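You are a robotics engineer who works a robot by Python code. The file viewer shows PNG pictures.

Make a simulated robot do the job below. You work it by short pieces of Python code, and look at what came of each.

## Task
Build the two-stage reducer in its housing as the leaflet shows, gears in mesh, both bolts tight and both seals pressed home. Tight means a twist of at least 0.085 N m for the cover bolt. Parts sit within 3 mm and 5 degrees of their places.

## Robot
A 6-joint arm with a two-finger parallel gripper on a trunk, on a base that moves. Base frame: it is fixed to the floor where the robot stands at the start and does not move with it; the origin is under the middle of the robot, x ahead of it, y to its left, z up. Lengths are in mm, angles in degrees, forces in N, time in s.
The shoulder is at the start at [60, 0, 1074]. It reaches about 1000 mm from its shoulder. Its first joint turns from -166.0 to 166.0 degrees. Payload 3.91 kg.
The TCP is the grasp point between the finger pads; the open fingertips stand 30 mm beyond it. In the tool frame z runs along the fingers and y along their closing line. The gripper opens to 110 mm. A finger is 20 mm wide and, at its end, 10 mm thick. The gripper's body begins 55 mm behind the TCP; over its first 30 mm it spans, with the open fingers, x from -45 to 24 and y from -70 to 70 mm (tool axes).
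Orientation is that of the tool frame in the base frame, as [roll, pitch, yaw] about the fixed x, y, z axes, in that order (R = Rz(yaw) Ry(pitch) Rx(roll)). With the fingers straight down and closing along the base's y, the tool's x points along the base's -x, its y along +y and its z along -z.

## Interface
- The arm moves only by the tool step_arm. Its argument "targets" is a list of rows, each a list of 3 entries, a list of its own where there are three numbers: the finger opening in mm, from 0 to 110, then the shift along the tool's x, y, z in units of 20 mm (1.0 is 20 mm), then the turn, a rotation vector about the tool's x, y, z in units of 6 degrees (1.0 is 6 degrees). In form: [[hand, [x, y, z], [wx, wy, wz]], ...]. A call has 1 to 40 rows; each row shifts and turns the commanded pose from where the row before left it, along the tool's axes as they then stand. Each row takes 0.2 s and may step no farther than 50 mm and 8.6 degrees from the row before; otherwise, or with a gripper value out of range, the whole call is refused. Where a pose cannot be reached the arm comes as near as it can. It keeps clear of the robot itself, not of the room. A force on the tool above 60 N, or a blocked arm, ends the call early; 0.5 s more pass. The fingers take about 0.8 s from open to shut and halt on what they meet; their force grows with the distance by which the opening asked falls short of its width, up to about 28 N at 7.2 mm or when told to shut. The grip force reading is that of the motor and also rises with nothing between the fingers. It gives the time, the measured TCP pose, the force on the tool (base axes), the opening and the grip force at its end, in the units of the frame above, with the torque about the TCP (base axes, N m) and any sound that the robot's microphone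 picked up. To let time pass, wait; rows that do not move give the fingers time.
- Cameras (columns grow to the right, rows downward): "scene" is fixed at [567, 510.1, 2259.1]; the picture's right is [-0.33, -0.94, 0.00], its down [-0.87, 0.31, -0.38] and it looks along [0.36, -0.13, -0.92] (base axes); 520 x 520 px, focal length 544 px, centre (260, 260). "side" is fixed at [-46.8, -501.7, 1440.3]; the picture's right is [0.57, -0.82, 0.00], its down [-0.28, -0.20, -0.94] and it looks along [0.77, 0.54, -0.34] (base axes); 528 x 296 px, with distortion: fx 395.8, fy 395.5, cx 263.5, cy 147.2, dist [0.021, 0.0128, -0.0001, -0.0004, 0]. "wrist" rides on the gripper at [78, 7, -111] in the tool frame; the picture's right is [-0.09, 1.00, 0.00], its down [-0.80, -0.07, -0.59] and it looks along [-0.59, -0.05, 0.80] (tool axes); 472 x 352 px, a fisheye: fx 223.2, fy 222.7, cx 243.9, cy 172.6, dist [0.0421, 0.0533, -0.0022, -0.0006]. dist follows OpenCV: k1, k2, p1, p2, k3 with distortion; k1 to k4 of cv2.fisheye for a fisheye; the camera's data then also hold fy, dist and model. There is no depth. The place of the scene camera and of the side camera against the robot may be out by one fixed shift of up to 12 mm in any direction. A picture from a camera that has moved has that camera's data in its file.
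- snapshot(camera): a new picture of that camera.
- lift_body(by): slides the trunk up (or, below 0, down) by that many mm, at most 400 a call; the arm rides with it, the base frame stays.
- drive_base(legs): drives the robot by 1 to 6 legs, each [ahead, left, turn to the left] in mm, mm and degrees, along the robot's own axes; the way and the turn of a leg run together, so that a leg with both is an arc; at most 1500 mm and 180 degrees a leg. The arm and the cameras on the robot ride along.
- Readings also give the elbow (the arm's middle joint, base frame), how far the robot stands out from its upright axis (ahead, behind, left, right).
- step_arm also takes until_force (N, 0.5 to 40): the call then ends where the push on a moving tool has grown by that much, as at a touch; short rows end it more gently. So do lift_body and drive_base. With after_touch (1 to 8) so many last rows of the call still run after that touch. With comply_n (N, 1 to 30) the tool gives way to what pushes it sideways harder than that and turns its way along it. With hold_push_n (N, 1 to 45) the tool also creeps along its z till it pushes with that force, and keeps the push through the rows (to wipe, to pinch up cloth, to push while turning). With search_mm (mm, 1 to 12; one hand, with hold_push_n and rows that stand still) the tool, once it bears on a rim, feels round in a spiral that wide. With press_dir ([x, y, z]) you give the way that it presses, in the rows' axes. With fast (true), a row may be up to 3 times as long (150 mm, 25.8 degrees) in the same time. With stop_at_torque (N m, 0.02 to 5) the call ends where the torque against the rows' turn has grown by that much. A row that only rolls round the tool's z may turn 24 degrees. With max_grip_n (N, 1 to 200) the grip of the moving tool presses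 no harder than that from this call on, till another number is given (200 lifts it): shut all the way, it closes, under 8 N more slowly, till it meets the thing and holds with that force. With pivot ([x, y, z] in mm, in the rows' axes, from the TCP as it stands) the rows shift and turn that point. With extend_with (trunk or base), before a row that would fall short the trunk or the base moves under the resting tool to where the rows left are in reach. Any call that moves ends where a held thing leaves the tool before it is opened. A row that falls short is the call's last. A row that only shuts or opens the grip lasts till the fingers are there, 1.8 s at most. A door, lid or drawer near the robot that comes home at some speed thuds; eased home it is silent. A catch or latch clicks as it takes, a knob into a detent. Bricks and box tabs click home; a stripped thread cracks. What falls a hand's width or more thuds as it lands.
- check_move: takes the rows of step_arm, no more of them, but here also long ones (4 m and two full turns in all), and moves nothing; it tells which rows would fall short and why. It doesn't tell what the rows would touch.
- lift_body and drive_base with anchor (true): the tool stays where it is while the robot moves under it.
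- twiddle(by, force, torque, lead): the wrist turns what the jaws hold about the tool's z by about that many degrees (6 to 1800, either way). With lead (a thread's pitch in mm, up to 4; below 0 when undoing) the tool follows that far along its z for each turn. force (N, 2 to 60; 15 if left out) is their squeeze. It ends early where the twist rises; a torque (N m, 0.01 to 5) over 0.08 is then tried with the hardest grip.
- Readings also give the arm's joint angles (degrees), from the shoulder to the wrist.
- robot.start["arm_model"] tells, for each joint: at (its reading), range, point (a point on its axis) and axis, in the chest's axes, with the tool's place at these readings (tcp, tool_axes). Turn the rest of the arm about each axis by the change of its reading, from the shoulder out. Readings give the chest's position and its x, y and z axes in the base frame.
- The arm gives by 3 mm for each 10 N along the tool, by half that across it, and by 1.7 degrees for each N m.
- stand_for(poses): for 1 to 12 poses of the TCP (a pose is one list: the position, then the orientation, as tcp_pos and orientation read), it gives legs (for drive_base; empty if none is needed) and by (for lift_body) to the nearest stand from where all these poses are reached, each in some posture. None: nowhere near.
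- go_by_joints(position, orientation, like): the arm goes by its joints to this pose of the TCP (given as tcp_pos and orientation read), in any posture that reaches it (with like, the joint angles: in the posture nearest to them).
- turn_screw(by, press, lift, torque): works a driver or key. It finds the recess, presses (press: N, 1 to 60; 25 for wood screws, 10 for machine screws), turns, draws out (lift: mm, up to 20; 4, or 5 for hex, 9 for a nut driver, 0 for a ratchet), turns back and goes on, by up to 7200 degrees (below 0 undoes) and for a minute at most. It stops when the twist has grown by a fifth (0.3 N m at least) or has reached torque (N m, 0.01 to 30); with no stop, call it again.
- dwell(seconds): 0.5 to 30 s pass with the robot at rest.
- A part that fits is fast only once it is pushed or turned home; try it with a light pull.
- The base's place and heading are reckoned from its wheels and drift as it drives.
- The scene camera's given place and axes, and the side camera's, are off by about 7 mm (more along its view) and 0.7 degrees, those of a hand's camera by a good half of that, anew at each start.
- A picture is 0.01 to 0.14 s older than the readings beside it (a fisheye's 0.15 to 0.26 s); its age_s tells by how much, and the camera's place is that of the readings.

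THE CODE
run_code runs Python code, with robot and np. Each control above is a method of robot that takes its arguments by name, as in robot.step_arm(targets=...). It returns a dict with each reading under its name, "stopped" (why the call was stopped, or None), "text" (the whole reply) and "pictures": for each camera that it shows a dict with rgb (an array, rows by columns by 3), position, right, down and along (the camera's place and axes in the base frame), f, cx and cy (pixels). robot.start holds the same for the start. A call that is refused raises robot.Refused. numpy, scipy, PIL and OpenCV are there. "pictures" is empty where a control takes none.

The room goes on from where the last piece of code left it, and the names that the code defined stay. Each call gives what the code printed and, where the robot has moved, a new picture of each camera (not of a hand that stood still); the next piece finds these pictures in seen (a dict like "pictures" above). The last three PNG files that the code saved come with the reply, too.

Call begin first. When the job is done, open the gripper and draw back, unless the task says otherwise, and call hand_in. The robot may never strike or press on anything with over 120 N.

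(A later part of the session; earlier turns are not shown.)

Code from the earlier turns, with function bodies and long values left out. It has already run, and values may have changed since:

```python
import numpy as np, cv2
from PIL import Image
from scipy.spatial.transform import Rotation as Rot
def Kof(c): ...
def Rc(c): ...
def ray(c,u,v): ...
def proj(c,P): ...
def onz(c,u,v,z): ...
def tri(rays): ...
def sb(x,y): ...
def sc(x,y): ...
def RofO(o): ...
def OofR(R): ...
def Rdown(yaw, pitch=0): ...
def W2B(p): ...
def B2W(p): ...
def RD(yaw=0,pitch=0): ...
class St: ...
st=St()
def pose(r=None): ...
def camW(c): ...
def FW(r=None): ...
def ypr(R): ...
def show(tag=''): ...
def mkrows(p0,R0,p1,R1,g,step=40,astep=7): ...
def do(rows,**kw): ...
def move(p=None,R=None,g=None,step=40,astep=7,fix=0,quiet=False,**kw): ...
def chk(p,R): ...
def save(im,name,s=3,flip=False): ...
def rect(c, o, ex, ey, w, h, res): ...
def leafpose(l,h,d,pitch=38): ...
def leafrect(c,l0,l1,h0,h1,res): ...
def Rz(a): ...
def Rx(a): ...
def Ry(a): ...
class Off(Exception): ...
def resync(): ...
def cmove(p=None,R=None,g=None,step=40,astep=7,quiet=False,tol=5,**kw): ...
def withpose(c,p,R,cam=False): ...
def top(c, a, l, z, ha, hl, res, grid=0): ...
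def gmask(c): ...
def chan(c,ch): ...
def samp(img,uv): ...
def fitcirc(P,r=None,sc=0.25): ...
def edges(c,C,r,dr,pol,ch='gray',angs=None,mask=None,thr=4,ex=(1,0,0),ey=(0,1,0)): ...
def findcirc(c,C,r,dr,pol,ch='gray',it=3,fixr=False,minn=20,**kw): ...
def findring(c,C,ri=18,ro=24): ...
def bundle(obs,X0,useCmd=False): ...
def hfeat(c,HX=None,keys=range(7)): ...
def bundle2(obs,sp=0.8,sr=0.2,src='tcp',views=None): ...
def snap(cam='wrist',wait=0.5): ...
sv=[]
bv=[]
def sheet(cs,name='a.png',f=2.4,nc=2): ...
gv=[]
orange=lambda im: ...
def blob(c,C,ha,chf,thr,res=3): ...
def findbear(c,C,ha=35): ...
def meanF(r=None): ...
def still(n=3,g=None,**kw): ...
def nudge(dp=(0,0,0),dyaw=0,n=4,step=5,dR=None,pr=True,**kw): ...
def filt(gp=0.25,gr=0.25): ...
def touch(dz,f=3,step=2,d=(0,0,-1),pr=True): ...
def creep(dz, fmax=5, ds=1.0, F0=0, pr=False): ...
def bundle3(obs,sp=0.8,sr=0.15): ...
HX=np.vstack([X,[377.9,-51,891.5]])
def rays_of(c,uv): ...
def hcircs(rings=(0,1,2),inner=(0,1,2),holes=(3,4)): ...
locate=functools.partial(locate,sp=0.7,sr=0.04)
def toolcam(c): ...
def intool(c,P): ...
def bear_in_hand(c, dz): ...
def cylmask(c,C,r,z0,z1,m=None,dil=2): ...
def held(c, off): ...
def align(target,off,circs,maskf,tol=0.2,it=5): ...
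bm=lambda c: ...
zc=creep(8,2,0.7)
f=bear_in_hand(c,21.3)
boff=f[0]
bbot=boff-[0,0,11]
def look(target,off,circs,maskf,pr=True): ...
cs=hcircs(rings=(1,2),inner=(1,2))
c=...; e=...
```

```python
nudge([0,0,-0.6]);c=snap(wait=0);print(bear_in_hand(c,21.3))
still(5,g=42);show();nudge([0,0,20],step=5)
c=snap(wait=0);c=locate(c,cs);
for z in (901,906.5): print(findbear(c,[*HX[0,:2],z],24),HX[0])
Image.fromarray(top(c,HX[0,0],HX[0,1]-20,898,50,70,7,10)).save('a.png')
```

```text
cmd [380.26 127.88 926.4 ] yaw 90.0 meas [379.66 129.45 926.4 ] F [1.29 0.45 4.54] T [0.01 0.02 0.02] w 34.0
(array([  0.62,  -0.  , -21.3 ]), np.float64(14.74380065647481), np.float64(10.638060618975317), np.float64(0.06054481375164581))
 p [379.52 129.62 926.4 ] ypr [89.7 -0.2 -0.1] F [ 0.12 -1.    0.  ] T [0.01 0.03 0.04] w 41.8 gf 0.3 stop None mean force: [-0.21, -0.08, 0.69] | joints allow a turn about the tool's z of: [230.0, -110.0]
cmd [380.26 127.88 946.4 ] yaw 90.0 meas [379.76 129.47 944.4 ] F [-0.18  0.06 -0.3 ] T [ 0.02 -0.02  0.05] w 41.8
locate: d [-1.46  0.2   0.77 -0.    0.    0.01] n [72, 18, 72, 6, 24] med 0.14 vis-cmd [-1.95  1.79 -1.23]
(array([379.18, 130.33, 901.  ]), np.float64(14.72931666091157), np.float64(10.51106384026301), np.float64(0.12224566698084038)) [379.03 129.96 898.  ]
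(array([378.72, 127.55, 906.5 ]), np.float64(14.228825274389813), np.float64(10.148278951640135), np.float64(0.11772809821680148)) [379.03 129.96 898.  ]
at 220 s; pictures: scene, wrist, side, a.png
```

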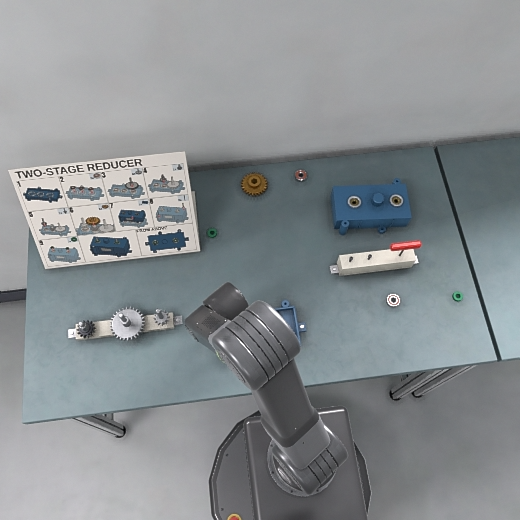

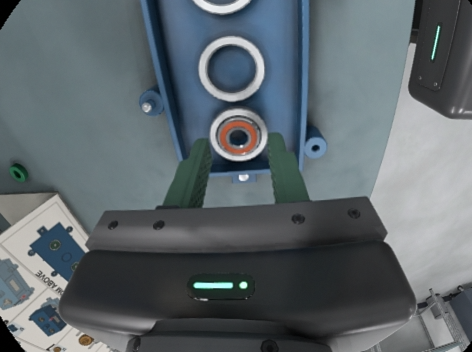

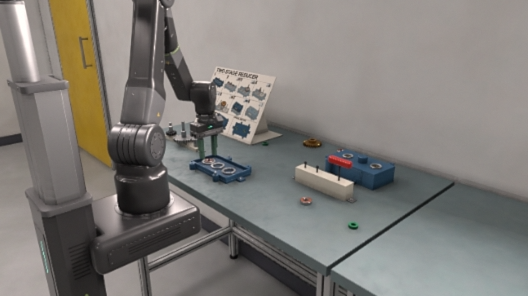

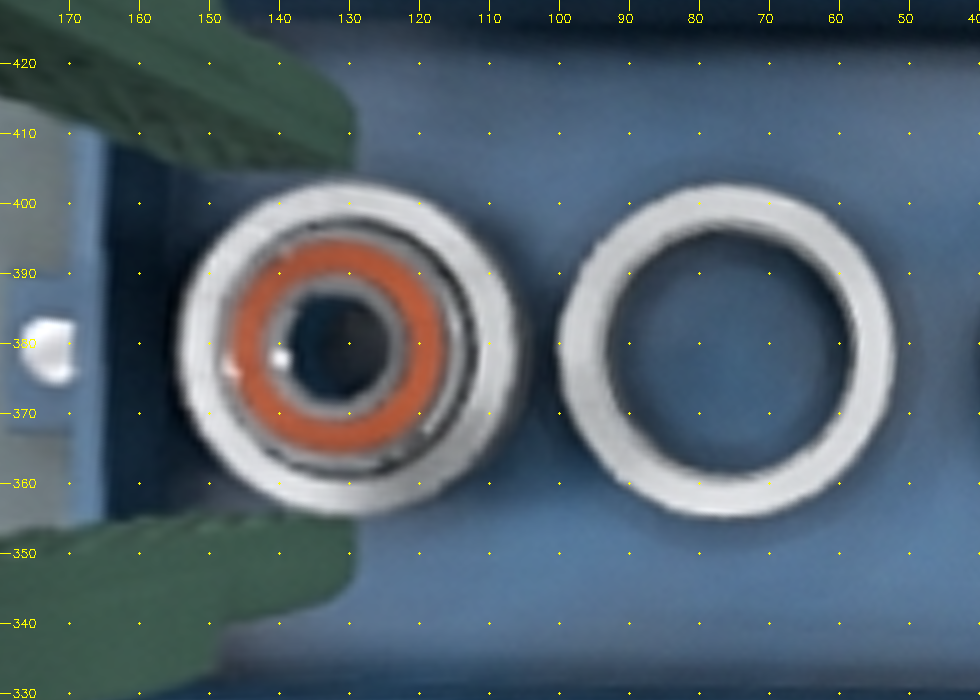

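```python
def press(xy,ztop,fmax=25,start=3,ds=1.0):
    cmove([xy[0],xy[1],ztop+30+start],step=8,quiet=True)
    for i in range(30):
        F=nudge([0,0,-ds],n=3)
        if F[2]>fmax: break
    c=snap(wait=0);return c
still(5,g=8)
c=press(st.cp[:2],901,20,ds=1.5);c=locate(c,cs);print(c['vt'][0]);nudge([0,0,35],step=10)
```

```text
cmd [380.26 127.88 932.5 ] yaw 90.0 meas [380.06 129.02 930.7 ] F [0.06 0.13 0.16] T [-0.03 -0.02 -0.01] w 7.7
cmd [380.26 127.88 931.  ] yaw 90.0 meas [379.88 129.39 930.6 ] F [ 0.59 -1.45  3.82] T [-0.02 -0.02  0.01] w 7.7
cmd [380.26 127.88 929.5 ] yaw 90.0 meas [380.   129.32 930.6 ] F [-0.6   0.6   7.49] T [ 0.   -0.02  0.03] w 7.6
cmd [380.26 127.88 928.  ] yaw 90.0 meas [380.   129.32 930.6 ] F [0.59 0.07 9.86] T [-0.    0.02  0.02] w 7.6
cmd [380.26 127.88 926.5 ] yaw 90.0 meas [380.   129.32 930.6 ] F [ 0.97  0.38 12.68] T [-0.06  0.03 -0.02] w 7.6
cmd [380.26 127.88 925.  ] yaw 90.0 meas [380.   129.32 930.6 ] F [ 1.13  0.   18.39] T [-0.03  0.08  0.02] w 7.6
cmd [380.26 127.88 923.5 ] yaw 90.0 meas [380.   129.32 930.6 ] F [ 0.71 -0.01 21.49] T [-0.05  0.05 -0.03] w 7.6
locate: d [-0.09  0.06  0.43 -0.01 -0.    0.01] n [72, 16, 72, 24] med 0.14 vis-cmd [-0.35  1.49  7.53]
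[379.91 129.37 931.03]
cmd [380.26 127.88 958.5 ] yaw 90.0 meas [379.35 130.4  958.7 ] F [-0.4  -0.14  0.09] T [-0.02  0.02 -0.02] w 7.7
at 231 s; pictures: scene, wrist, side
```

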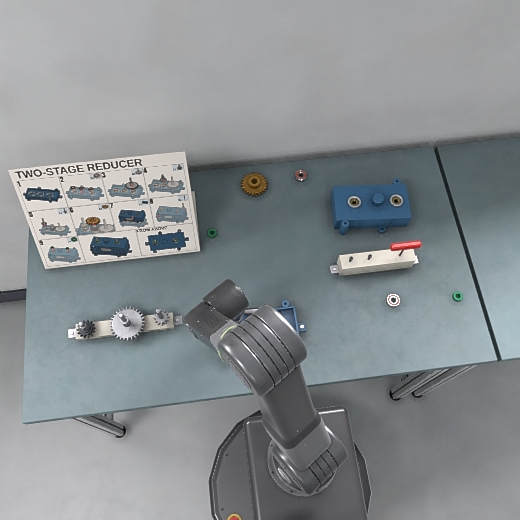

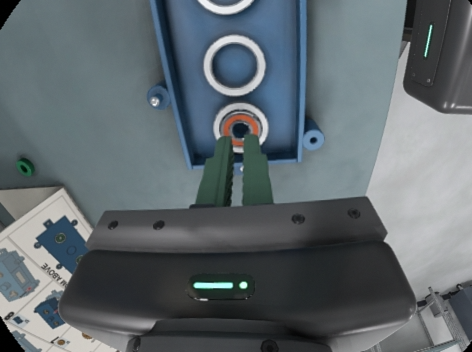

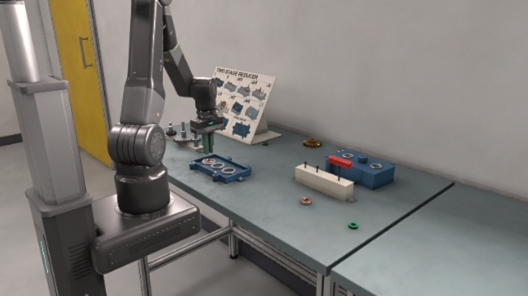

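```python
def pickbear(guess,yaw=0,hover=950,back=15):
    cmove([guess[0]+back,guess[1],hover],RD(yaw),g=60,quiet=True);still(4);filt();c=snap(wait=0);f=findbear(c,[*guess,891],45);print(f)
    cmove([*f[0][:2],925],g=46,quiet=True);cmove([*f[0][:2],915],step=5,quiet=True);still(3)
    c=snap(wait=0);g=bear_in_hand(c,st.cp[2]-891);print(g)
    e=Rz(yaw)@g[0]
    if np.hypot(*e[:2])>1: nudge([e[0],e[1],0],pr=False)
    zc=creep(10,2,0.7);nudge([0,0,zc+2.4-st.cp[2]])
    still(8,g=0,max_grip_n=16);show();nudge([0,0,6]);c=snap(wait=0);f=bear_in_hand(c,21.4);print(f);return f[0]
cmove([400,60,975],RD(0),quiet=True)
cmove([410,-310,975],quiet=True)
boff=pickbear([420,-312]);bbot=boff-[0,0,11]
```

```text
OFF p [ 438.92 -307.73  950.5 ] ypr [-0.1 -0.1  0.3] F [ 0.14 -0.17 -0.2 ] T [-0.02 -0.01  0.  ] w 59.7 gf 0.0 stop None joints allow a turn about the tool's z of: [200.0, -140.0]
wanted [ 435. -312.  950.] [ 0. -0.  0.]
Traceback (most recent call last):
  File "code33", line 12, in <module>
    boff=pickbear([420,-312]);bbot=boff-[0,0,11]
  File "code33", line 3, in pickbear
    cmove([guess[0]+back,guess[1],hover],RD(yaw),g=60,quiet=True);still(4);filt();c=snap(wait=0);f=findbear(c,[*guess,891],45);print(f)
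    ~~~~~^^^^^^^^^^^^^^^^^^^^^^^^^^^^^^^^^^^^^^^^^^^^^^^^^^^^^^^^
  File "code12", line 18, in cmove
    show('OFF');print('wanted',p,ypr(R));resync();raise Off('off')
                                                  ^^^^^^^^^^^^^^^^
Off: off
at 239 s; pictures: scene, wrist, side
```

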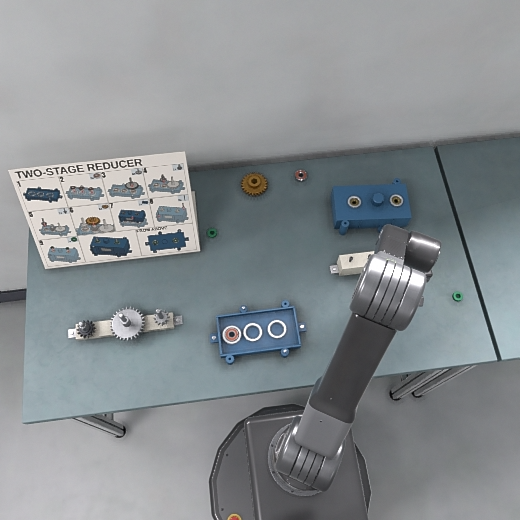

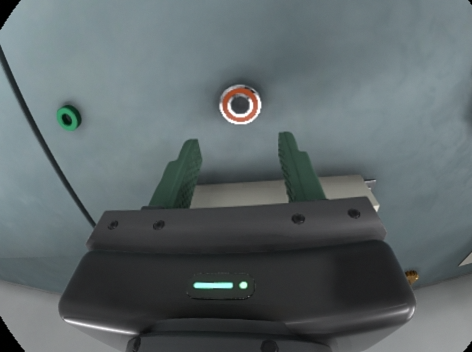

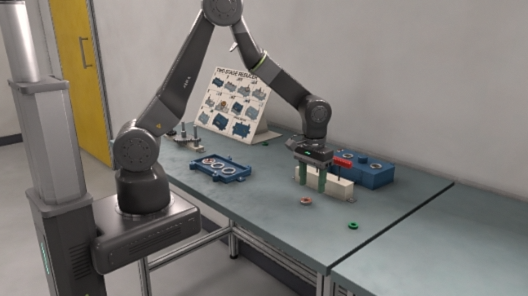

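```python
def cmove(p=None,R=None,g=None,step=40,astep=7,quiet=True,tol=7,**kw):
    p=st.cp.copy() if p is None else np.array(p,float);R=st.cR if R is None else R
    if g is not None: st.grip=g
    dist=np.linalg.norm(p-st.cp)
    rows=mkrows(st.cp,st.cR,p,R,st.grip,step,astep)
    while rows:
        do(rows[:40],**kw);rows=rows[40:]
        if st.r['stopped']: break
    if st.r['stopped']:
        resync();show('STOP');raise Off('stopped')
    st.cp,st.cR=p,R
    pm,Rm=pose()
    if np.linalg.norm(pm-p)>tol+0.3*np.linalg.norm(FW()[0]) or np.degrees(Rot.from_matrix(Rm.T@R).magnitude())>2.5:
        show('OFF');print('wanted',p,ypr(R));resync();raise Off('off')
    if dist>60: filt(0.4,0.3)
    if not quiet: show()
    return st.r
boff=pickbear([418,-306]);bbot=boff-[0,0,11]
```

```text
(array([ 417.55, -305.49,  891.  ]), np.float64(14.661489745562251), np.float64(10.360886154166927), np.float64(0.11679309400230568))
(array([  2.71,   3.63, -24.  ]), np.float64(14.774253031870826), np.float64(10.482008869082515), np.float64(0.5544182871239283))
contact cmd z 910.7 meas [ 416.18 -305.35  909.7 ] F [ 0.41 -0.75  2.34]
cmd [ 420.27 -301.86  913.08] yaw -0.0 meas [ 415.12 -304.26  911.3 ] F [ 0.3  -0.12 -0.02] T [ 0.    0.   -0.02] w 46.4
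 p [ 415.29 -304.12  911.4 ] ypr [-0.1  0.1 -0.1] F [0.26 0.67 2.1 ] T [0.04 0.02 0.  ] w 33.8 gf 16.6 stop None mean force: [0.06, 0.14, 0.89] | joints allow a turn about the tool's z of: [200.0, -140.0]
cmd [ 420.27 -301.86  919.08] yaw -0.0 meas [ 415.24 -304.33  918.6 ] F [-0.33 -0.11 -0.55] T [-0.02 -0.01  0.  ] w 33.8
(array([  1.13,   0.  , -21.4 ]), np.float64(14.538786525866978), np.float64(10.73402018949084), np.float64(0.07094177957866392))
at 256 s; pictures: scene, wrist, side
```

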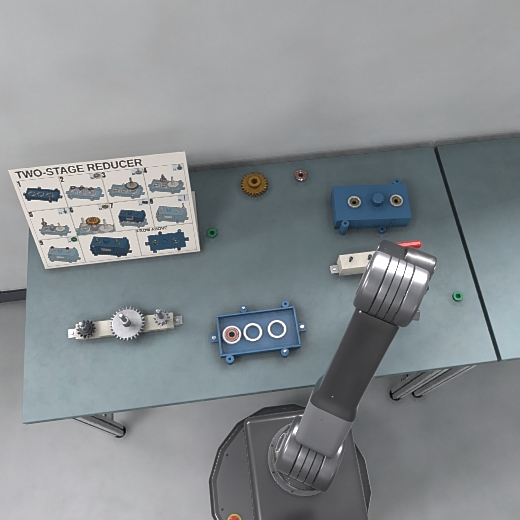

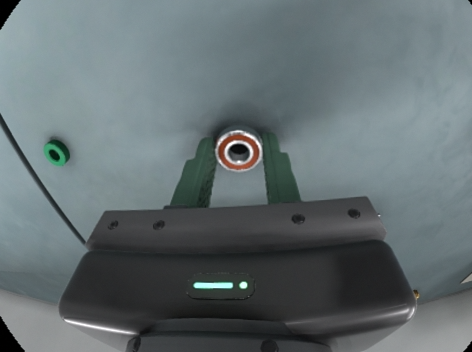

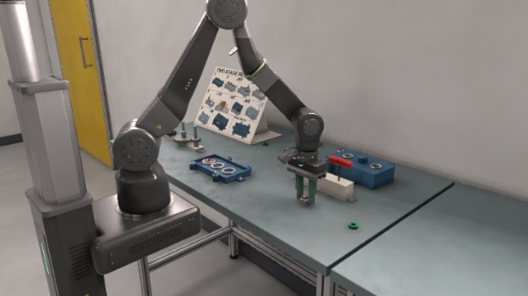

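```python
def cmove(p=None,R=None,g=None,step=40,astep=7,quiet=True,tol=7,**kw):
    p=st.cp.copy() if p is None else np.array(p,float);R=st.cR if R is None else R
    if g is not None: st.grip=g
    dist=np.linalg.norm(p-st.cp)
    rows=mkrows(st.cp,st.cR,p,R,st.grip,step,astep)
    if dist>60: rows+=[[float(st.grip),[0,0,0],[0,0,0]]]*3
    while rows:
        do(rows[:40],**kw);rows=rows[40:]
        if st.r['stopped']: break
    if st.r['stopped']:
        resync();show('STOP');raise Off('stopped')
    st.cp,st.cR=p,R
    pm,Rm=pose()
    if np.linalg.norm(pm-p)>tol+0.3*np.linalg.norm(FW()[0]) or np.degrees(Rot.from_matrix(Rm.T@R).magnitude())>2.5:
        show('OFF');print('wanted',p,ypr(R));resync();raise Off('off')
    if dist>60: filt(0.4,0.3)
    if not quiet: show()
    return st.r
filt(0.8,0.3)
def placebear(k,cs,yaw=0):
    cmove([HX[k,0],HX[k,1],958],RD(yaw),step=20);cmove([HX[k,0],HX[k,1],937],step=8);still(4)
    c,e,z=look(HX[k],bbot,cs,bm);nudge([*e,-1],pr=False);c,e,z=look(HX[k],bbot,cs,bm)
    for i in range(16):
        F=nudge([*(e*0.5),-0.8]);c,e,z=look(HX[k],bbot,cs,bm)
        if F[2]>3: break
    return z
cmove([410,-302,958],step=10)
cs=hcircs(rings=(0,2),inner=(2,))
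z=placebear(1,cs)
```

```text
err [-0.78  1.09] z of part 903.8 ypr [-0.01  0.29  0.03]
   err [ 0.02 -0.04] z of part 902.6 ypr [-0.09  0.29  0.02]
cmd [377.99  77.04 935.2 ] yaw -0.0 meas [377.49  76.44 935.3 ] F [ 0.03 -0.17 -0.4 ] T [ 0.02 -0.02  0.  ] w 33.8
   err [0.   0.04] z of part 901.6 ypr [-0.08  0.28  0.02]
cmd [377.99  77.06 934.4 ] yaw -0.0 meas [377.57  76.56 935.3 ] F [ 0.04  0.06 -0.56] T [ 0.03 -0.   -0.01] w 33.8
   err [-0.03 -0.01] z of part 901.6 ypr [-0.07  0.29  0.03]
cmd [377.97  77.05 933.6 ] yaw -0.0 meas [377.18  75.05 933.8 ] F [-0.04 -0.22 -0.28] T [-0.02  0.01  0.  ] w 33.8
   err [-0.13  0.09] z of part 900.3 ypr [-0.1   0.28  0.01]
cmd [377.9  77.1 932.8] yaw -0.0 meas [376.69  75.45 932.6 ] F [-0.01 -0.01 -0.26] T [0.02 0.02 0.02] w 33.8
   err [-0.08  0.11] z of part 899.2 ypr [-0.11  0.28  0.  ]
cmd [377.86  77.15 932.  ] yaw -0.0 meas [377.85  76.22 933.3 ] F [ 0.02  0.17 -0.38] T [0.03 0.02 0.02] w 33.8
   err [ 0.29 -0.48] z of part 898.8 ypr [-0.13  0.28  0.  ]
cmd [378.    76.91 931.2 ] yaw -0.0 meas [377.72  75.88 930.9 ] F [ 0.25  0.14 -0.4 ] T [ 0.   -0.02  0.01] w 33.8
   err [-0.22  0.49] z of part 897.9 ypr [-0.09  0.28  0.01]
cmd [377.89  77.16 930.4 ] yaw -0.0 meas [376.86  75.59 930.5 ] F [-0.07  0.15 -0.16] T [-0.01 -0.    0.01] w 33.8
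   err [ 0.22 -0.1 ] z of part 897.4 ypr [-0.07  0.29  0.04]
cmd [378.01  77.11 929.6 ] yaw -0.0 meas [377.21  76.79 929.1 ] F [ 0.32 -0.44 -0.56] T [ 0.01 -0.01 -0.02] w 33.8
   err [ 0.05 -0.07] z of part 896.2 ypr [-0.1   0.28  0.  ]
cmd [378.03  77.08 928.8 ] yaw -0.0 meas [377.56  76.15 928.3 ] F [ 0.3   0.25 -0.08] T [ 0.03 -0.03  0.  ] w 33.8
   err [-0.16  0.06] z of part 895.3 ypr [-0.12  0.26  0.01]
cmd [377.95  77.11 928.  ] yaw -0.0 meas [377.5   75.93 928.3 ] F [1.7  0.82 1.27] T [ 0.04 -0.04  0.  ] w 33.8
   err [-0.13  0.13] z of part 895.3 ypr [-0.16  0.27 -0.  ]
cmd [377.88  77.17 927.2 ] yaw -0.0 meas [377.67  76.07 928.  ] F [ 2.52 -1.13  3.71] T [-0.01  0.01  0.04] w 33.8
   err [-0.29  0.11] z of part 895.0 ypr [-0.08  0.28  0.01]
at 277 s; pictures: scene, wrist, side
```

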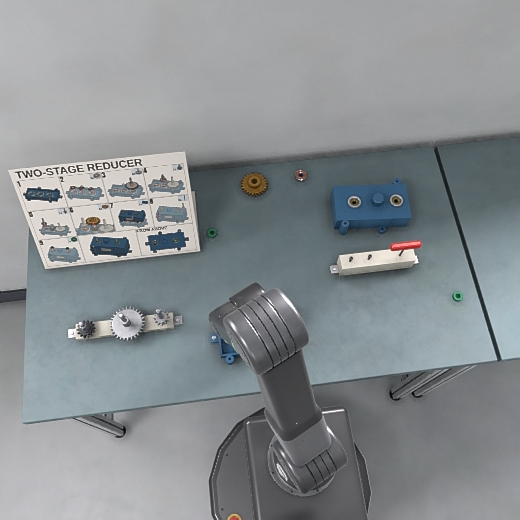

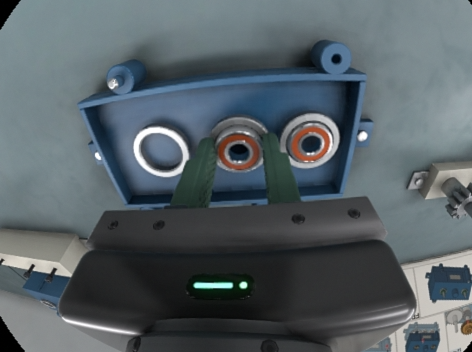

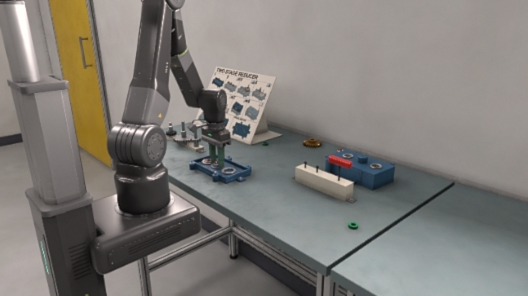

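```python
def finishbear(k,cs):
    still(5,g=41);nudge([0,0,20],step=5)
    c=snap(wait=0);c=locate(c,cs);f=findbear(c,[*HX[k,:2],901],24);print(f,HX[k])
    if np.linalg.norm(f[0][:2]-HX[k,:2])>1: print('NOT DOWN');return
    still(5,g=8);c=press(st.cp[:2],901,18,ds=2);c=locate(c,cs);print(c['vt'][0]);nudge([0,0,40],step=10)
finishbear(1,cs)
rays=[]
for c in (gv[0],gv[3]):
    f=findbear(c,[832,-125,891],35);print(f)
p=np.array([832,-125,912]);print(chk(p,RD(0)))
```

```text
cmd [377.88  77.17 947.2 ] yaw -0.0 meas [377.13  75.75 947.7 ] F [-0.16 -0.13  0.07] T [ 0.    0.03 -0.02] w 40.5
locate: d [-0.59  0.08 -0.84 -0.03 -0.48 -0.08] n [55, 56, 72, 24, 24] med 0.14 vis-cmd [-1.34 -1.34 -0.34]
(array([378.76,  75.64, 901.  ]), np.float64(14.57085895209629), np.float64(10.663997603196615), np.float64(0.22710589461249514)) [378.76  75.96 898.  ]
cmd [377.88  77.17 932.  ] yaw -0.0 meas [377.45  76.64 933.  ] F [-0.08  0.44  0.17] T [-0.01 -0.04  0.01] w 8.3
cmd [377.88  77.17 930.  ] yaw -0.0 meas [376.71  75.35 931.3 ] F [-0.01 -0.01  2.  ] T [ 0.04  0.01 -0.01] w 8.3
cmd [377.88  77.17 928.  ] yaw -0.0 meas [376.66  75.55 931.3 ] F [ 0.56 -1.63  7.46] T [ 0.06  0.01 -0.04] w 8.2
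cmd [377.88  77.17 926.  ] yaw -0.0 meas [376.66  75.55 931.2 ] F [ 1.43 -2.43 13.1 ] T [ 0.08  0.08 -0.03] w 7.8
cmd [377.88  77.17 924.  ] yaw -0.0 meas [376.76  75.57 931.2 ] F [-0.05 -1.98 19.23] T [ 0.05  0.15 -0.06] w 7.8
locate: d [ 0.74  0.16 -1.04  0.06 -0.   -0.06] n [72, 72, 72, 24] med 0.14 vis-cmd [-0.39 -1.45  6.16]
[377.5   75.72 930.16]
cmd [377.88  77.17 964.  ] yaw -0.0 meas [375.75  75.04 965.2 ] F [-0.39 -0.18  0.32] T [0.01 0.01 0.  ] w 8.1
(array([ 829.93, -127.28,  891.  ]), np.float64(14.719252866058396), np.float64(10.499971831555545), np.float64(0.18282932378368194))
(array([ 830.23, -125.58,  891.  ]), np.float64(14.936233178060071), np.float64(10.135083915558985), np.float64(0.09290615486481905))
every row is in reach
at 291 s; pictures: scene, wrist, side
```

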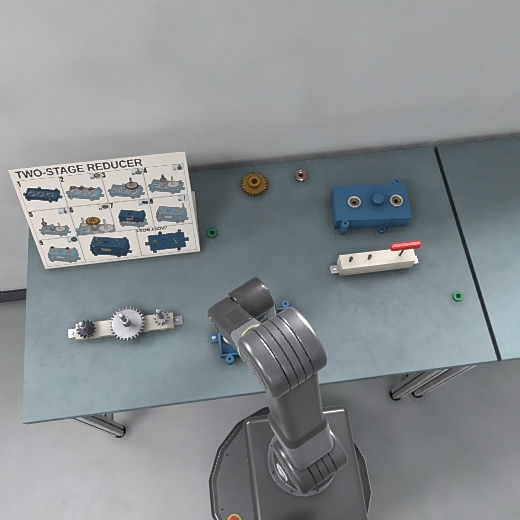

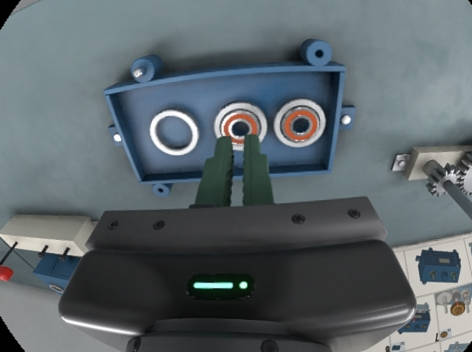

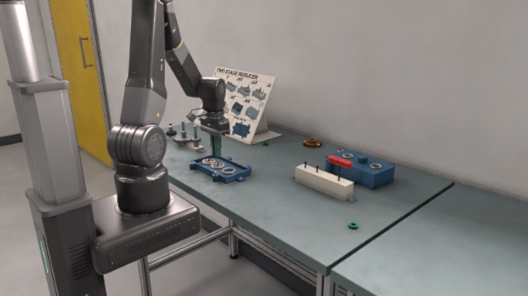

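```python
Image.fromarray(np.vstack([top(gv[i],860,-60,880,120,200,2.5,20) for i in (0,2)])).save('a.png')
```

```text
at 291 s; pictures: a.png
```

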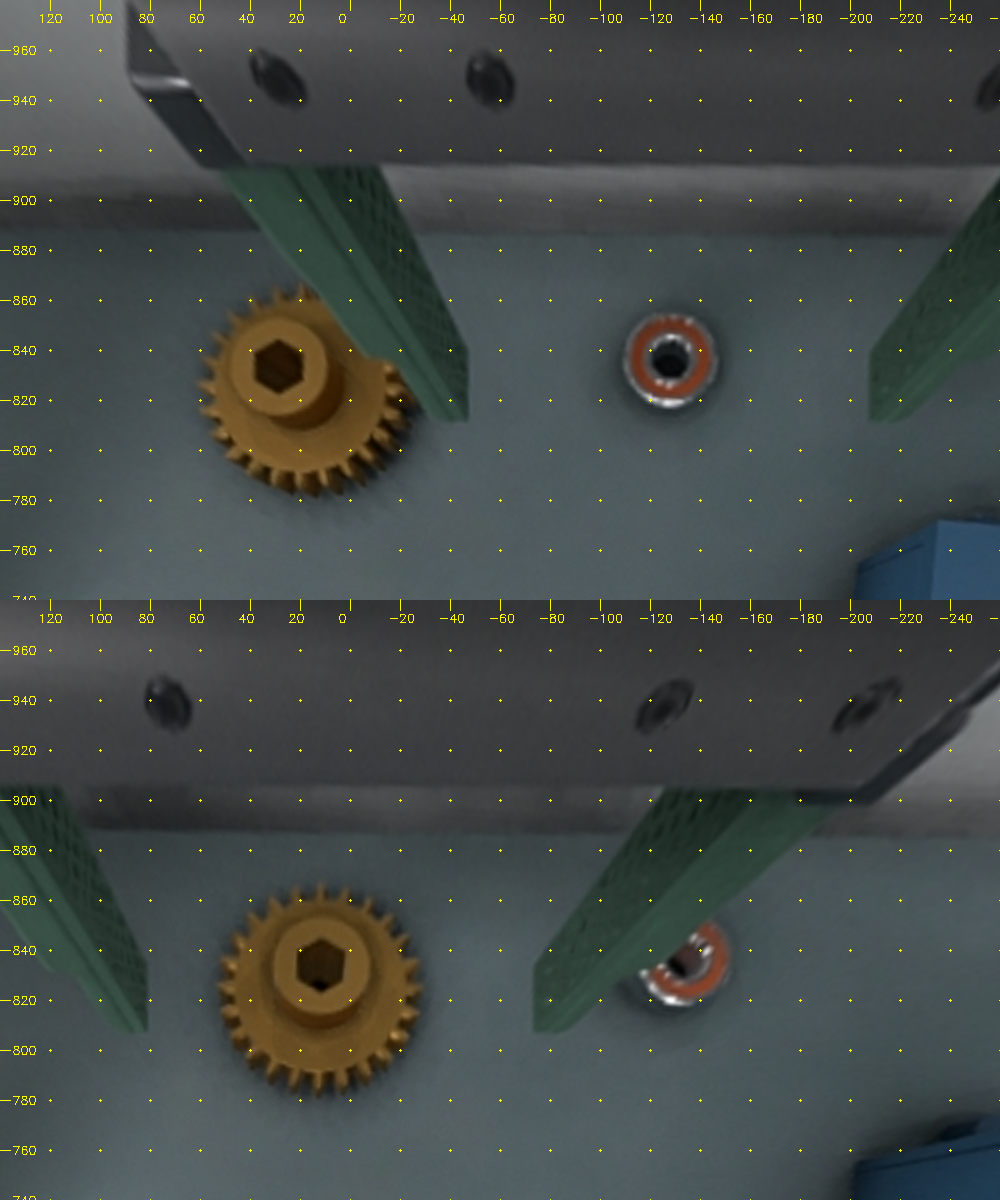

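```python
Sw=camW(robot.start['pictures']['scene']);Dw=camW(robot.start['pictures']['side'])
im=robot.start['pictures']['scene']['rgb'];Image.fromarray(im[270:330,0:60]).resize((600,600),Image.LANCZOS).save('a.png')
for uv in [(3,303),(24,300)]: print(onz(Sw,*uv,0))
for uv in [(300,159),(400,149.5),(220,168)]: print('edge',onz(Sw,*uv,880))
for uv in [(112,167),(150,189),(200,218),(290,274)]: print('side',onz(Dw,*uv,0))
Image.fromarray(robot.start['pictures']['side']['rgb'][130:296,80:330]).resize((1250,830),Image.LANCZOS).save('b.png')
Image.fromarray(bv[5]['rgb']).resize((1416,1056),Image.LANCZOS).save('c.png')
```

```text
[ 863.68 1149.17    0.  ]
[ 866.24 1059.09    0.  ]
edge [872.46 -98.16 880.  ]
edge [ 868.32 -400.22  880.  ]
edge [870.94 140.58 880.  ]
side [ 890.38 2459.25    0.  ]
side [ 925.68 1797.36    0.  ]
side [ 961.7  1130.06    0.  ]
side [984.36 270.16   0.  ]
at 291 s; pictures: a.png, b.png, c.png
```

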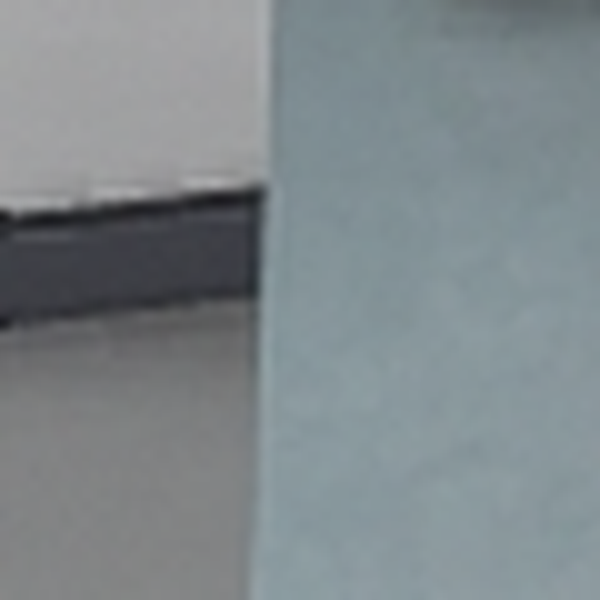

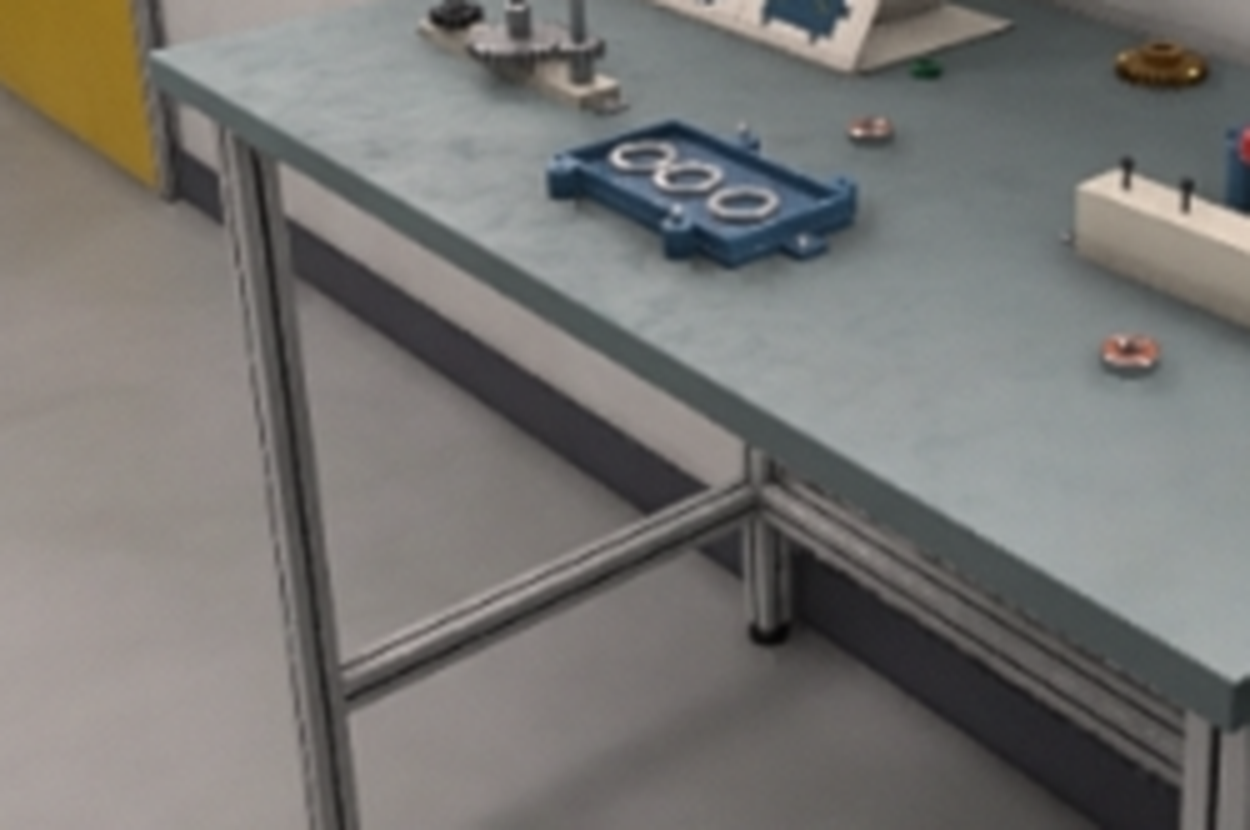

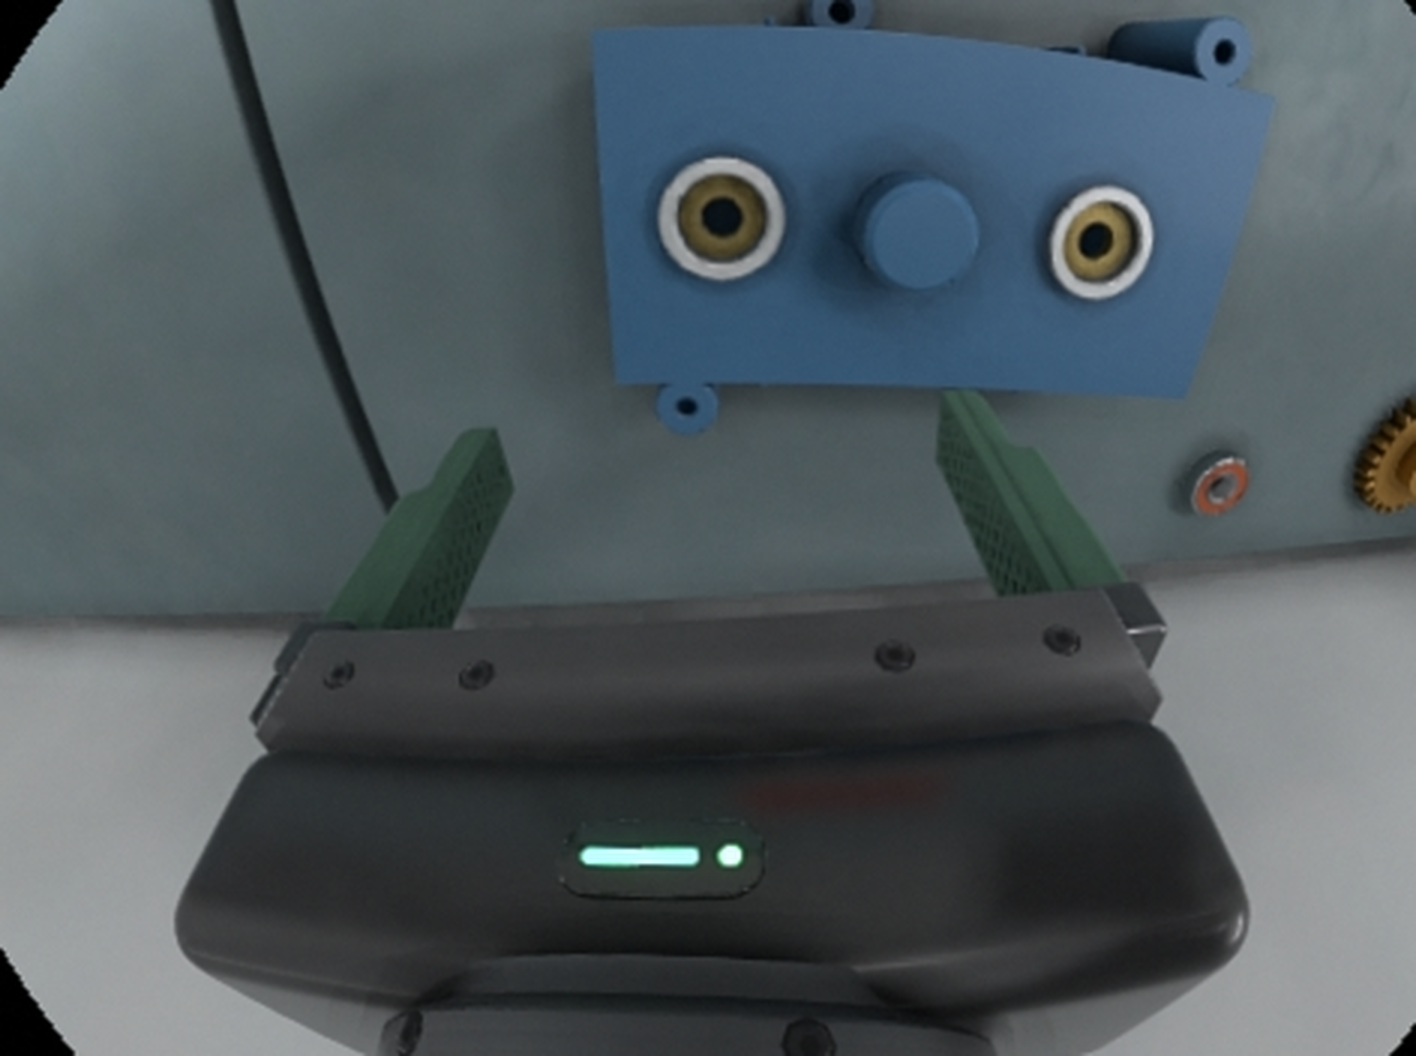

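```python
cmove([600,-60,975],g=60);cmove([780,-115,960],step=25);cmove([815,-127,945],step=8);still(3);print(st.r['stands out'],st.r['joint angles'],st.r['trunk travel left (down, up)'])
c=snap();f=findbear(c,[830,-127,891],35);print(f);show()
```

```text
[860.0, 280.0, 280.0, 280.0] [4.0, 75.4, 0.0, 19.1, 0.1, 85.4, -4.7] [-489.0, 51.0]
(array([ 830.65, -126.31,  891.  ]), np.float64(14.966346077689279), np.float64(10.472979793541052), np.float64(0.21633121434729508))
 p [ 814.31 -127.21  945.8 ] ypr [-0.  -0.   0.2] F [-0.06 -1.14  0.  ] T [-0.03  0.04 -0.01] w 59.7 gf 0.1 stop None mean force: [-0.13, -0.14, 0.06]
at 299 s; pictures: scene, wrist, side
```

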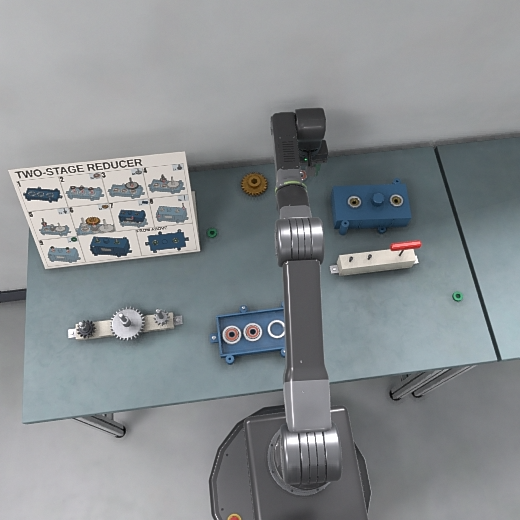

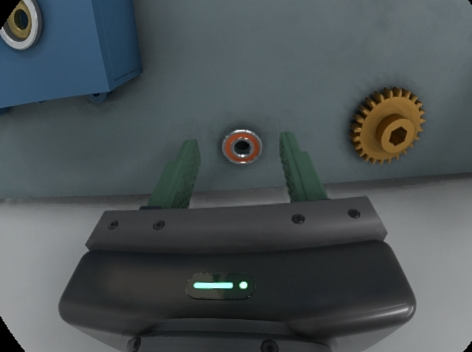

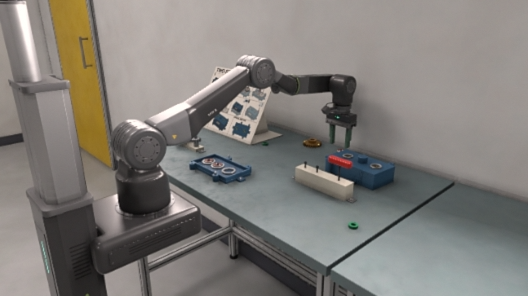

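```python
print(chk([830.6,-126.5,918],RD(0)))
cmove([826,-126.5,926],g=46,step=4);cmove([830.6,-126.5,915],step=3);still(3);show();print(st.r['joint angles'])
c=snap(wait=0);g=bear_in_hand(c,st.cp[2]-891);print(g)
if np.hypot(*g[0][:2])>1.5: nudge([g[0][0],g[0][1],0])
zc=creep(10,2,0.7);nudge([0,0,zc+2.4-st.cp[2]]);c=snap(wait=0);print(bear_in_hand(c,21.4))
```

```text
every row is in reach
 p [ 830.9  -126.73  916.1 ] ypr [-0.  -0.   0.2] F [-0.62  0.48 -0.8 ] T [ 0.   -0.05  0.  ] w 45.7 gf 0.0 stop None mean force: [-0.01, 0.09, 0.13] | joints allow a turn about the tool's z of: [170.0, -160.0]
[3.9, 81.4, 0.0, 10.8, 0.1, 87.6, -4.6]
(array([ -2.13,   0.72, -24.  ]), np.float64(14.70428263601377), np.float64(10.363602049509007), np.float64(0.07314455388269236))
cmd [ 828.47 -125.78  915.  ] yaw 0.1 meas [ 828.68 -125.48  916.4 ] F [ 0.03  0.03 -0.12] T [-0.02 -0.    0.01] w 45.7
contact cmd z 909.3 meas [ 827.25 -126.    911.2 ] F [-1.09  0.25  2.52]
cmd [ 828.47 -125.78  911.73] yaw 0.1 meas [ 827.03 -126.36  911.6 ] F [0.05 0.2  0.34] T [-0.01  0.01  0.01] w 45.4
(array([  2.14,  -0.12, -21.4 ]), np.float64(14.863331472229614), np.float64(10.424476610011967), np.float64(0.06386223281298907))
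at 313 s; pictures: scene, wrist, side
```

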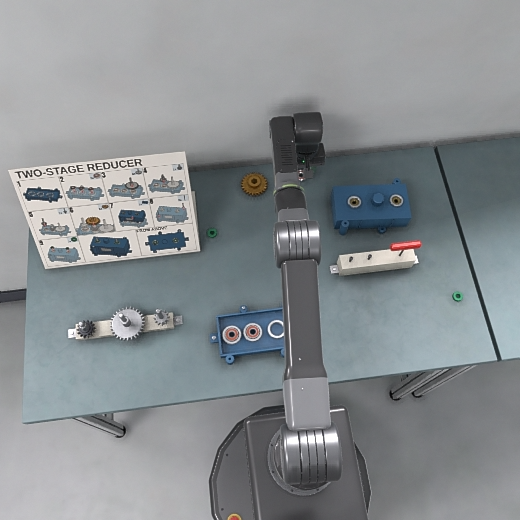

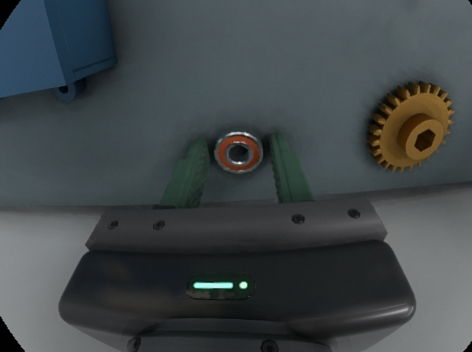

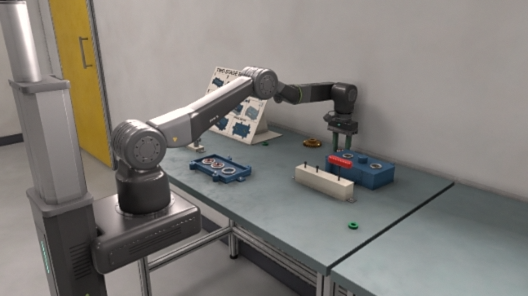

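```python
nudge([0.8,0,1.0]);c=snap(wait=0);print(bear_in_hand(c,21.4))
still(8,g=0,max_grip_n=16);show();nudge([-2,0,6]);c=snap(wait=0);f=bear_in_hand(c,21.4);print(f)
boff=f[0];bbot=boff-[0,0,11]
cmove([790,-110,930],step=8);cmove([600,-60,945],step=20);cmove([500,0,958],step=20);c=snap(wait=0);print(bear_in_hand(c,21.4))
cs=hcircs(rings=(0,1),inner=())+[(np.r_[HX[k,:2],901],14.7,-1,orange,5) for k in(0,1)]
z=placebear(2,cs)
```

```text
cmd [ 829.27 -125.78  912.73] yaw 0.1 meas [ 829.23 -125.67  912.8 ] F [ 0.11  0.15 -0.11] T [ 0.01  0.   -0.02] w 45.4
(array([  0.24,   0.22, -21.4 ]), np.float64(14.77444204690084), np.float64(10.398664760636278), np.float64(0.06582514925304814))
 p [ 829.76 -125.75  913.1 ] ypr [0.  0.1 0.2] F [-0.53  0.09  1.  ] T [ 0.   -0.01 -0.01] w 34.0 gf 16.3 stop None mean force: [0.12, 0.07, -0.19] | joints allow a turn about the tool's z of: [170.0, -160.0]
cmd [ 827.27 -125.78  918.73] yaw 0.1 meas [ 826.93 -127.3   917.9 ] F [-0.25 -0.17 -0.16] T [0.02 0.01 0.02] w 34.0
(array([  0.23,   0.08, -21.4 ]), np.float64(14.825579279132604), np.float64(10.461235959057747), np.float64(0.06457694959120727))
(array([  0.29,   0.1 , -21.4 ]), np.float64(14.666092565849935), np.float64(10.614460340700187), np.float64(0.10224812192372622))
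   err [ 0.04 -0.65] z of part 903.8 ypr [-0.01  0.23 -0.37]
   err [-0.57  0.31] z of part 903.2 ypr [-0.01  0.09 -0.35]
cmd [378.2   12.47 935.2 ] yaw 0.0 meas [379.01  12.27 935.3 ] F [-0.05  0.07 -0.49] T [-0.03  0.    0.01] w 34.0
   err [-0.83 -0.2 ] z of part 902.3 ypr [-0.   -0.07 -0.39]
cmd [377.78  12.37 934.4 ] yaw 0.0 meas [379.01  12.27 935.3 ] F [ 0.22 -0.26 -0.11] T [-0.04  0.03 -0.01] w 34.0
   err [-0.82 -0.2 ] z of part 902.2 ypr [-0.   -0.04 -0.39]
cmd [377.38  12.27 933.6 ] yaw 0.0 meas [378.31  13.55 934.2 ] F [ 0.25 -0.15 -0.36] T [-0.   -0.04  0.02] w 34.0
   err [0.19 0.23] z of part 901.1 ypr [ 0.    0.03 -0.3 ]
cmd [377.47  12.39 932.8 ] yaw 0.0 meas [376.45  11.81 932.8 ] F [ 0.05 -0.19 -0.57] T [ 0.02 -0.01 -0.02] w 34.0
   err [ 0.57 -0.03] z of part 899.5 ypr [ 0.01  0.01 -0.23]
cmd [377.76  12.37 932.  ] yaw 0.0 meas [377.45  12.85 931.2 ] F [-0.15  0.13 -0.65] T [0.03 0.02 0.  ] w 34.0
   err [ 0.02 -0.26] z of part 899.3 ypr [-0.02  0.23 -0.29]
cmd [377.77  12.24 931.2 ] yaw 0.0 meas [378.78  12.84 931.  ] F [-0.12  0.17 -0.58] T [0.01 0.01 0.02] w 34.0
   err [-0.07  0.29] z of part 898.4 ypr [ 0.01  0.04 -0.37]
cmd [377.74  12.39 930.4 ] yaw 0.0 meas [378.88  12.86 931.  ] F [ 0.2   0.1  -0.61] T [ 0.   -0.01 -0.04] w 34.0
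   err [-0.1   0.24] z of part 898.6 ypr [ 0.01  0.1  -0.47]
cmd [377.69  12.51 929.6 ] yaw 0.0 meas [376.68  13.09 929.  ] F [-0.05 -0.01 -0.73] T [ 0.03 -0.01  0.01] w 34.0
   err [ 0.26 -0.09] z of part 896.7 ypr [ 0.01  0.01 -0.36]
cmd [377.82  12.47 928.8 ] yaw 0.0 meas [376.77  13.11 929.  ] F [ 0.01  0.09 -0.64] T [-0.03 -0.01 -0.03] w 34.0
   err [ 0.26 -0.14] z of part 896.7 ypr [-0.01  0.14 -0.3 ]
cmd [377.95  12.4  928.  ] yaw 0.0 meas [377.29  11.69 927.7 ] F [0.59 0.93 0.52] T [ 0.05 -0.02 -0.01] w 34.0
   err [-0.47  0.4 ] z of part 895.3 ypr [ 0.09  0.05 -0.29]
cmd [377.71  12.6  927.2 ] yaw 0.0 meas [377.15  11.86 927.6 ] F [ 0.86 -0.25  1.24] T [-0.08  0.02  0.04] w 34.0
   err [-0.28  0.24] z of part 895.2 ypr [ 0.1  -0.06 -0.36]
cmd [377.57  12.72 926.4 ] yaw 0.0 meas [377.01  12.04 927.6 ] F [ 1.28 -0.7   4.76] T [-0.04  0.01  0.01] w 34.0
   err [-0.26  0.17] z of part 895.1 ypr [ 0.13 -0.06 -0.34]
at 343 s; pictures: scene, wrist, side
```

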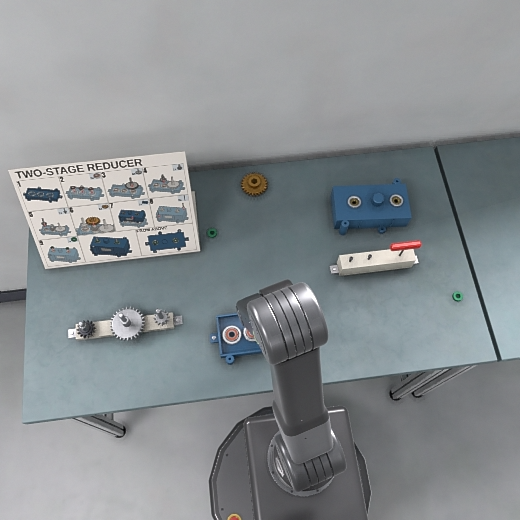

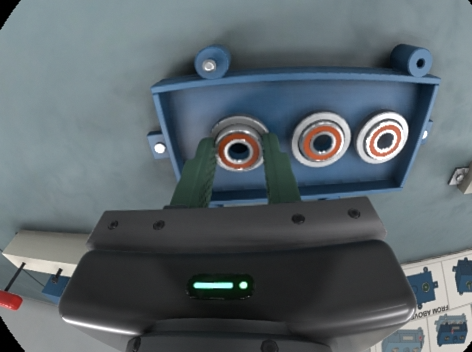

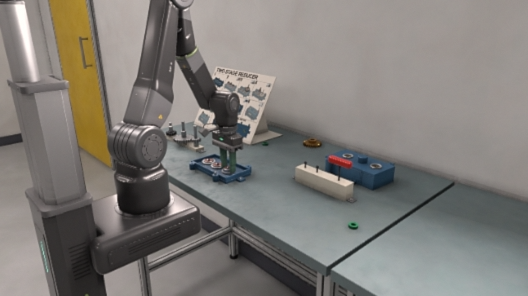

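```python
finishbear(2,cs)
cmove([400,70,965],g=110);hb=snap();hb=locate(hb,hcircs(inner=()))
for k in range(3): print(findbear(hb,[*HX[k,:2],901],24),HX[k])
# side elevations of the shafts
def elev(c,C,hw,z0,z1,res=6,grid=10):
    d=np.array(C[:2])-c['position'][:2];d/=np.linalg.norm(d);ex=np.array([d[1],-d[0],0])
    im=np.ascontiguousarray(rect(c,np.array([C[0],C[1],z1])-ex*hw,ex,[0,0,-1],2*hw,z1-z0,res))
    for z in np.arange(np.ceil(z0/grid)*grid,z1,grid):
        v=int((z1-z)*res);cv2.line(im,(0,v),(10,v),(255,255,0),1);cv2.putText(im,'%d'%z,(12,v+4),0,.4,(255,255,0),1)
        for x in range(-int(hw//grid)*grid,int(hw)+1,grid): cv2.circle(im,(int((x+hw)*res),v),1,(255,255,0),-1)
    return im
def sheetuv(x,y,f=2.4): # pixel in a flipped crop -> image pixel
    return (429-((x+.5)/f-.5),219-((y+.5)/f-.5))
tops={'out':[(0,490,291),(1,714,781-528),(2,215,1353-1056),(3,1386-912,179)],'in':[(0,731,259),(1,899,747-528),(2,495,1335-1056),(3,1602-912,158),(4,1753-912,648-528),(5,1385-912,1223-1056)],
'mid':[(0,216,322),(1,419,839-528),(2,12,1368-1056),(3,1139-912,246),(4,1325-912,743-528),(5,958-912,1298-1056)]}
SH={}
for k,L in tops.items():
    SH[k],e=tri([ray(sv[i],*sheetuv(x,y)) for i,x,y in L]);print(k,SH[k],np.round(e,1))
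Image.fromarray(np.hstack([elev(sv[3],SH['out'],50,870,1000),elev(sv[4],SH['mid'],35,870,1000),elev(sv[5],SH['in'],35,870,1000)])).save('a.png')
```

```text
cmd [377.57  12.72 946.4 ] yaw 0.0 meas [376.36  13.12 947.7 ] F [-0.27 -0.01  0.  ] T [-0.04 -0.03 -0.02] w 40.7
locate: d [ 0.76  0.81 -1.07 -0.45  0.01 -0.14] n [72, 72, 24, 24, 72, 72] med 0.13 vis-cmd [-0.46  1.21  0.23]
(array([378.47,  12.68, 901.  ]), np.float64(14.529978979122458), np.float64(10.721791774051837), np.float64(0.2016488759655916)) [378.45  12.96 898.  ]
cmd [377.57  12.72 932.  ] yaw 0.0 meas [378.33  12.53 932.3 ] F [-0.14  0.09 -0.24] T [ 0.   -0.01 -0.02] w 7.7
cmd [377.57  12.72 930.  ] yaw 0.0 meas [376.73  13.31 931.3 ] F [ 0.55 -0.48  4.2 ] T [-0.01 -0.   -0.05] w 7.8
cmd [377.57  12.72 928.  ] yaw 0.0 meas [376.75  13.21 931.3 ] F [-1.27  2.2  10.7 ] T [ 0.09  0.06 -0.01] w 7.8
cmd [377.57  12.72 926.  ] yaw 0.0 meas [376.75  13.21 931.3 ] F [-1.8  -0.41 13.45] T [0.06 0.05 0.01] w 7.8
cmd [377.57  12.72 924.  ] yaw 0.0 meas [376.75  13.21 931.3 ] F [-1.59  1.98 19.24] T [0.05 0.07 0.  ] w 7.8
locate: d [ 0.75  0.39 -0.68 -0.4   0.02 -0.01] n [72, 72, 24, 72, 72] med 0.15 vis-cmd [-0.07  0.88  6.62]
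[377.51  13.6  930.62]
cmd [377.57  12.72 964.  ] yaw 0.0 meas [378.29  10.89 964.4 ] F [-0.08  0.02 -0.15] T [-0.02 -0.01  0.03] w 8.1
locate: d [-0.09 -1.06 -0.74  0.38  0.01 -0.05] n [72, 72, 72, 24] med 0.12 vis-cmd [ 0.33 -0.21  0.16]
(array([379.07, 130.  , 901.  ]), np.float64(14.741412144910571), np.float64(10.525382752398878), np.float64(0.15677166354140917)) [379.03 129.96 898.  ]
(array([378.79,  75.71, 901.  ]), np.float64(14.764889723394047), np.float64(10.477777784589541), np.float64(0.03786201681882393)) [378.76  75.96 898.  ]
(array([378.57,  12.33, 901.  ]), np.float64(14.763952758974199), np.float64(10.441848102284187), np.float64(0.2791987419910047)) [378.45  12.96 898.  ]
out [440.7  391.99 980.09] [1.5 1.2 1.2 0.2]
in [441.2  301.03 979.9 ] [1.3 0.2 0.6 0.2 0.9 0.6]
mid [440.94 496.31 952.39] [1.3 0.5 1.3 0.4 0.6 1.2]
at 360 s; pictures: scene, wrist, side, a.png
```

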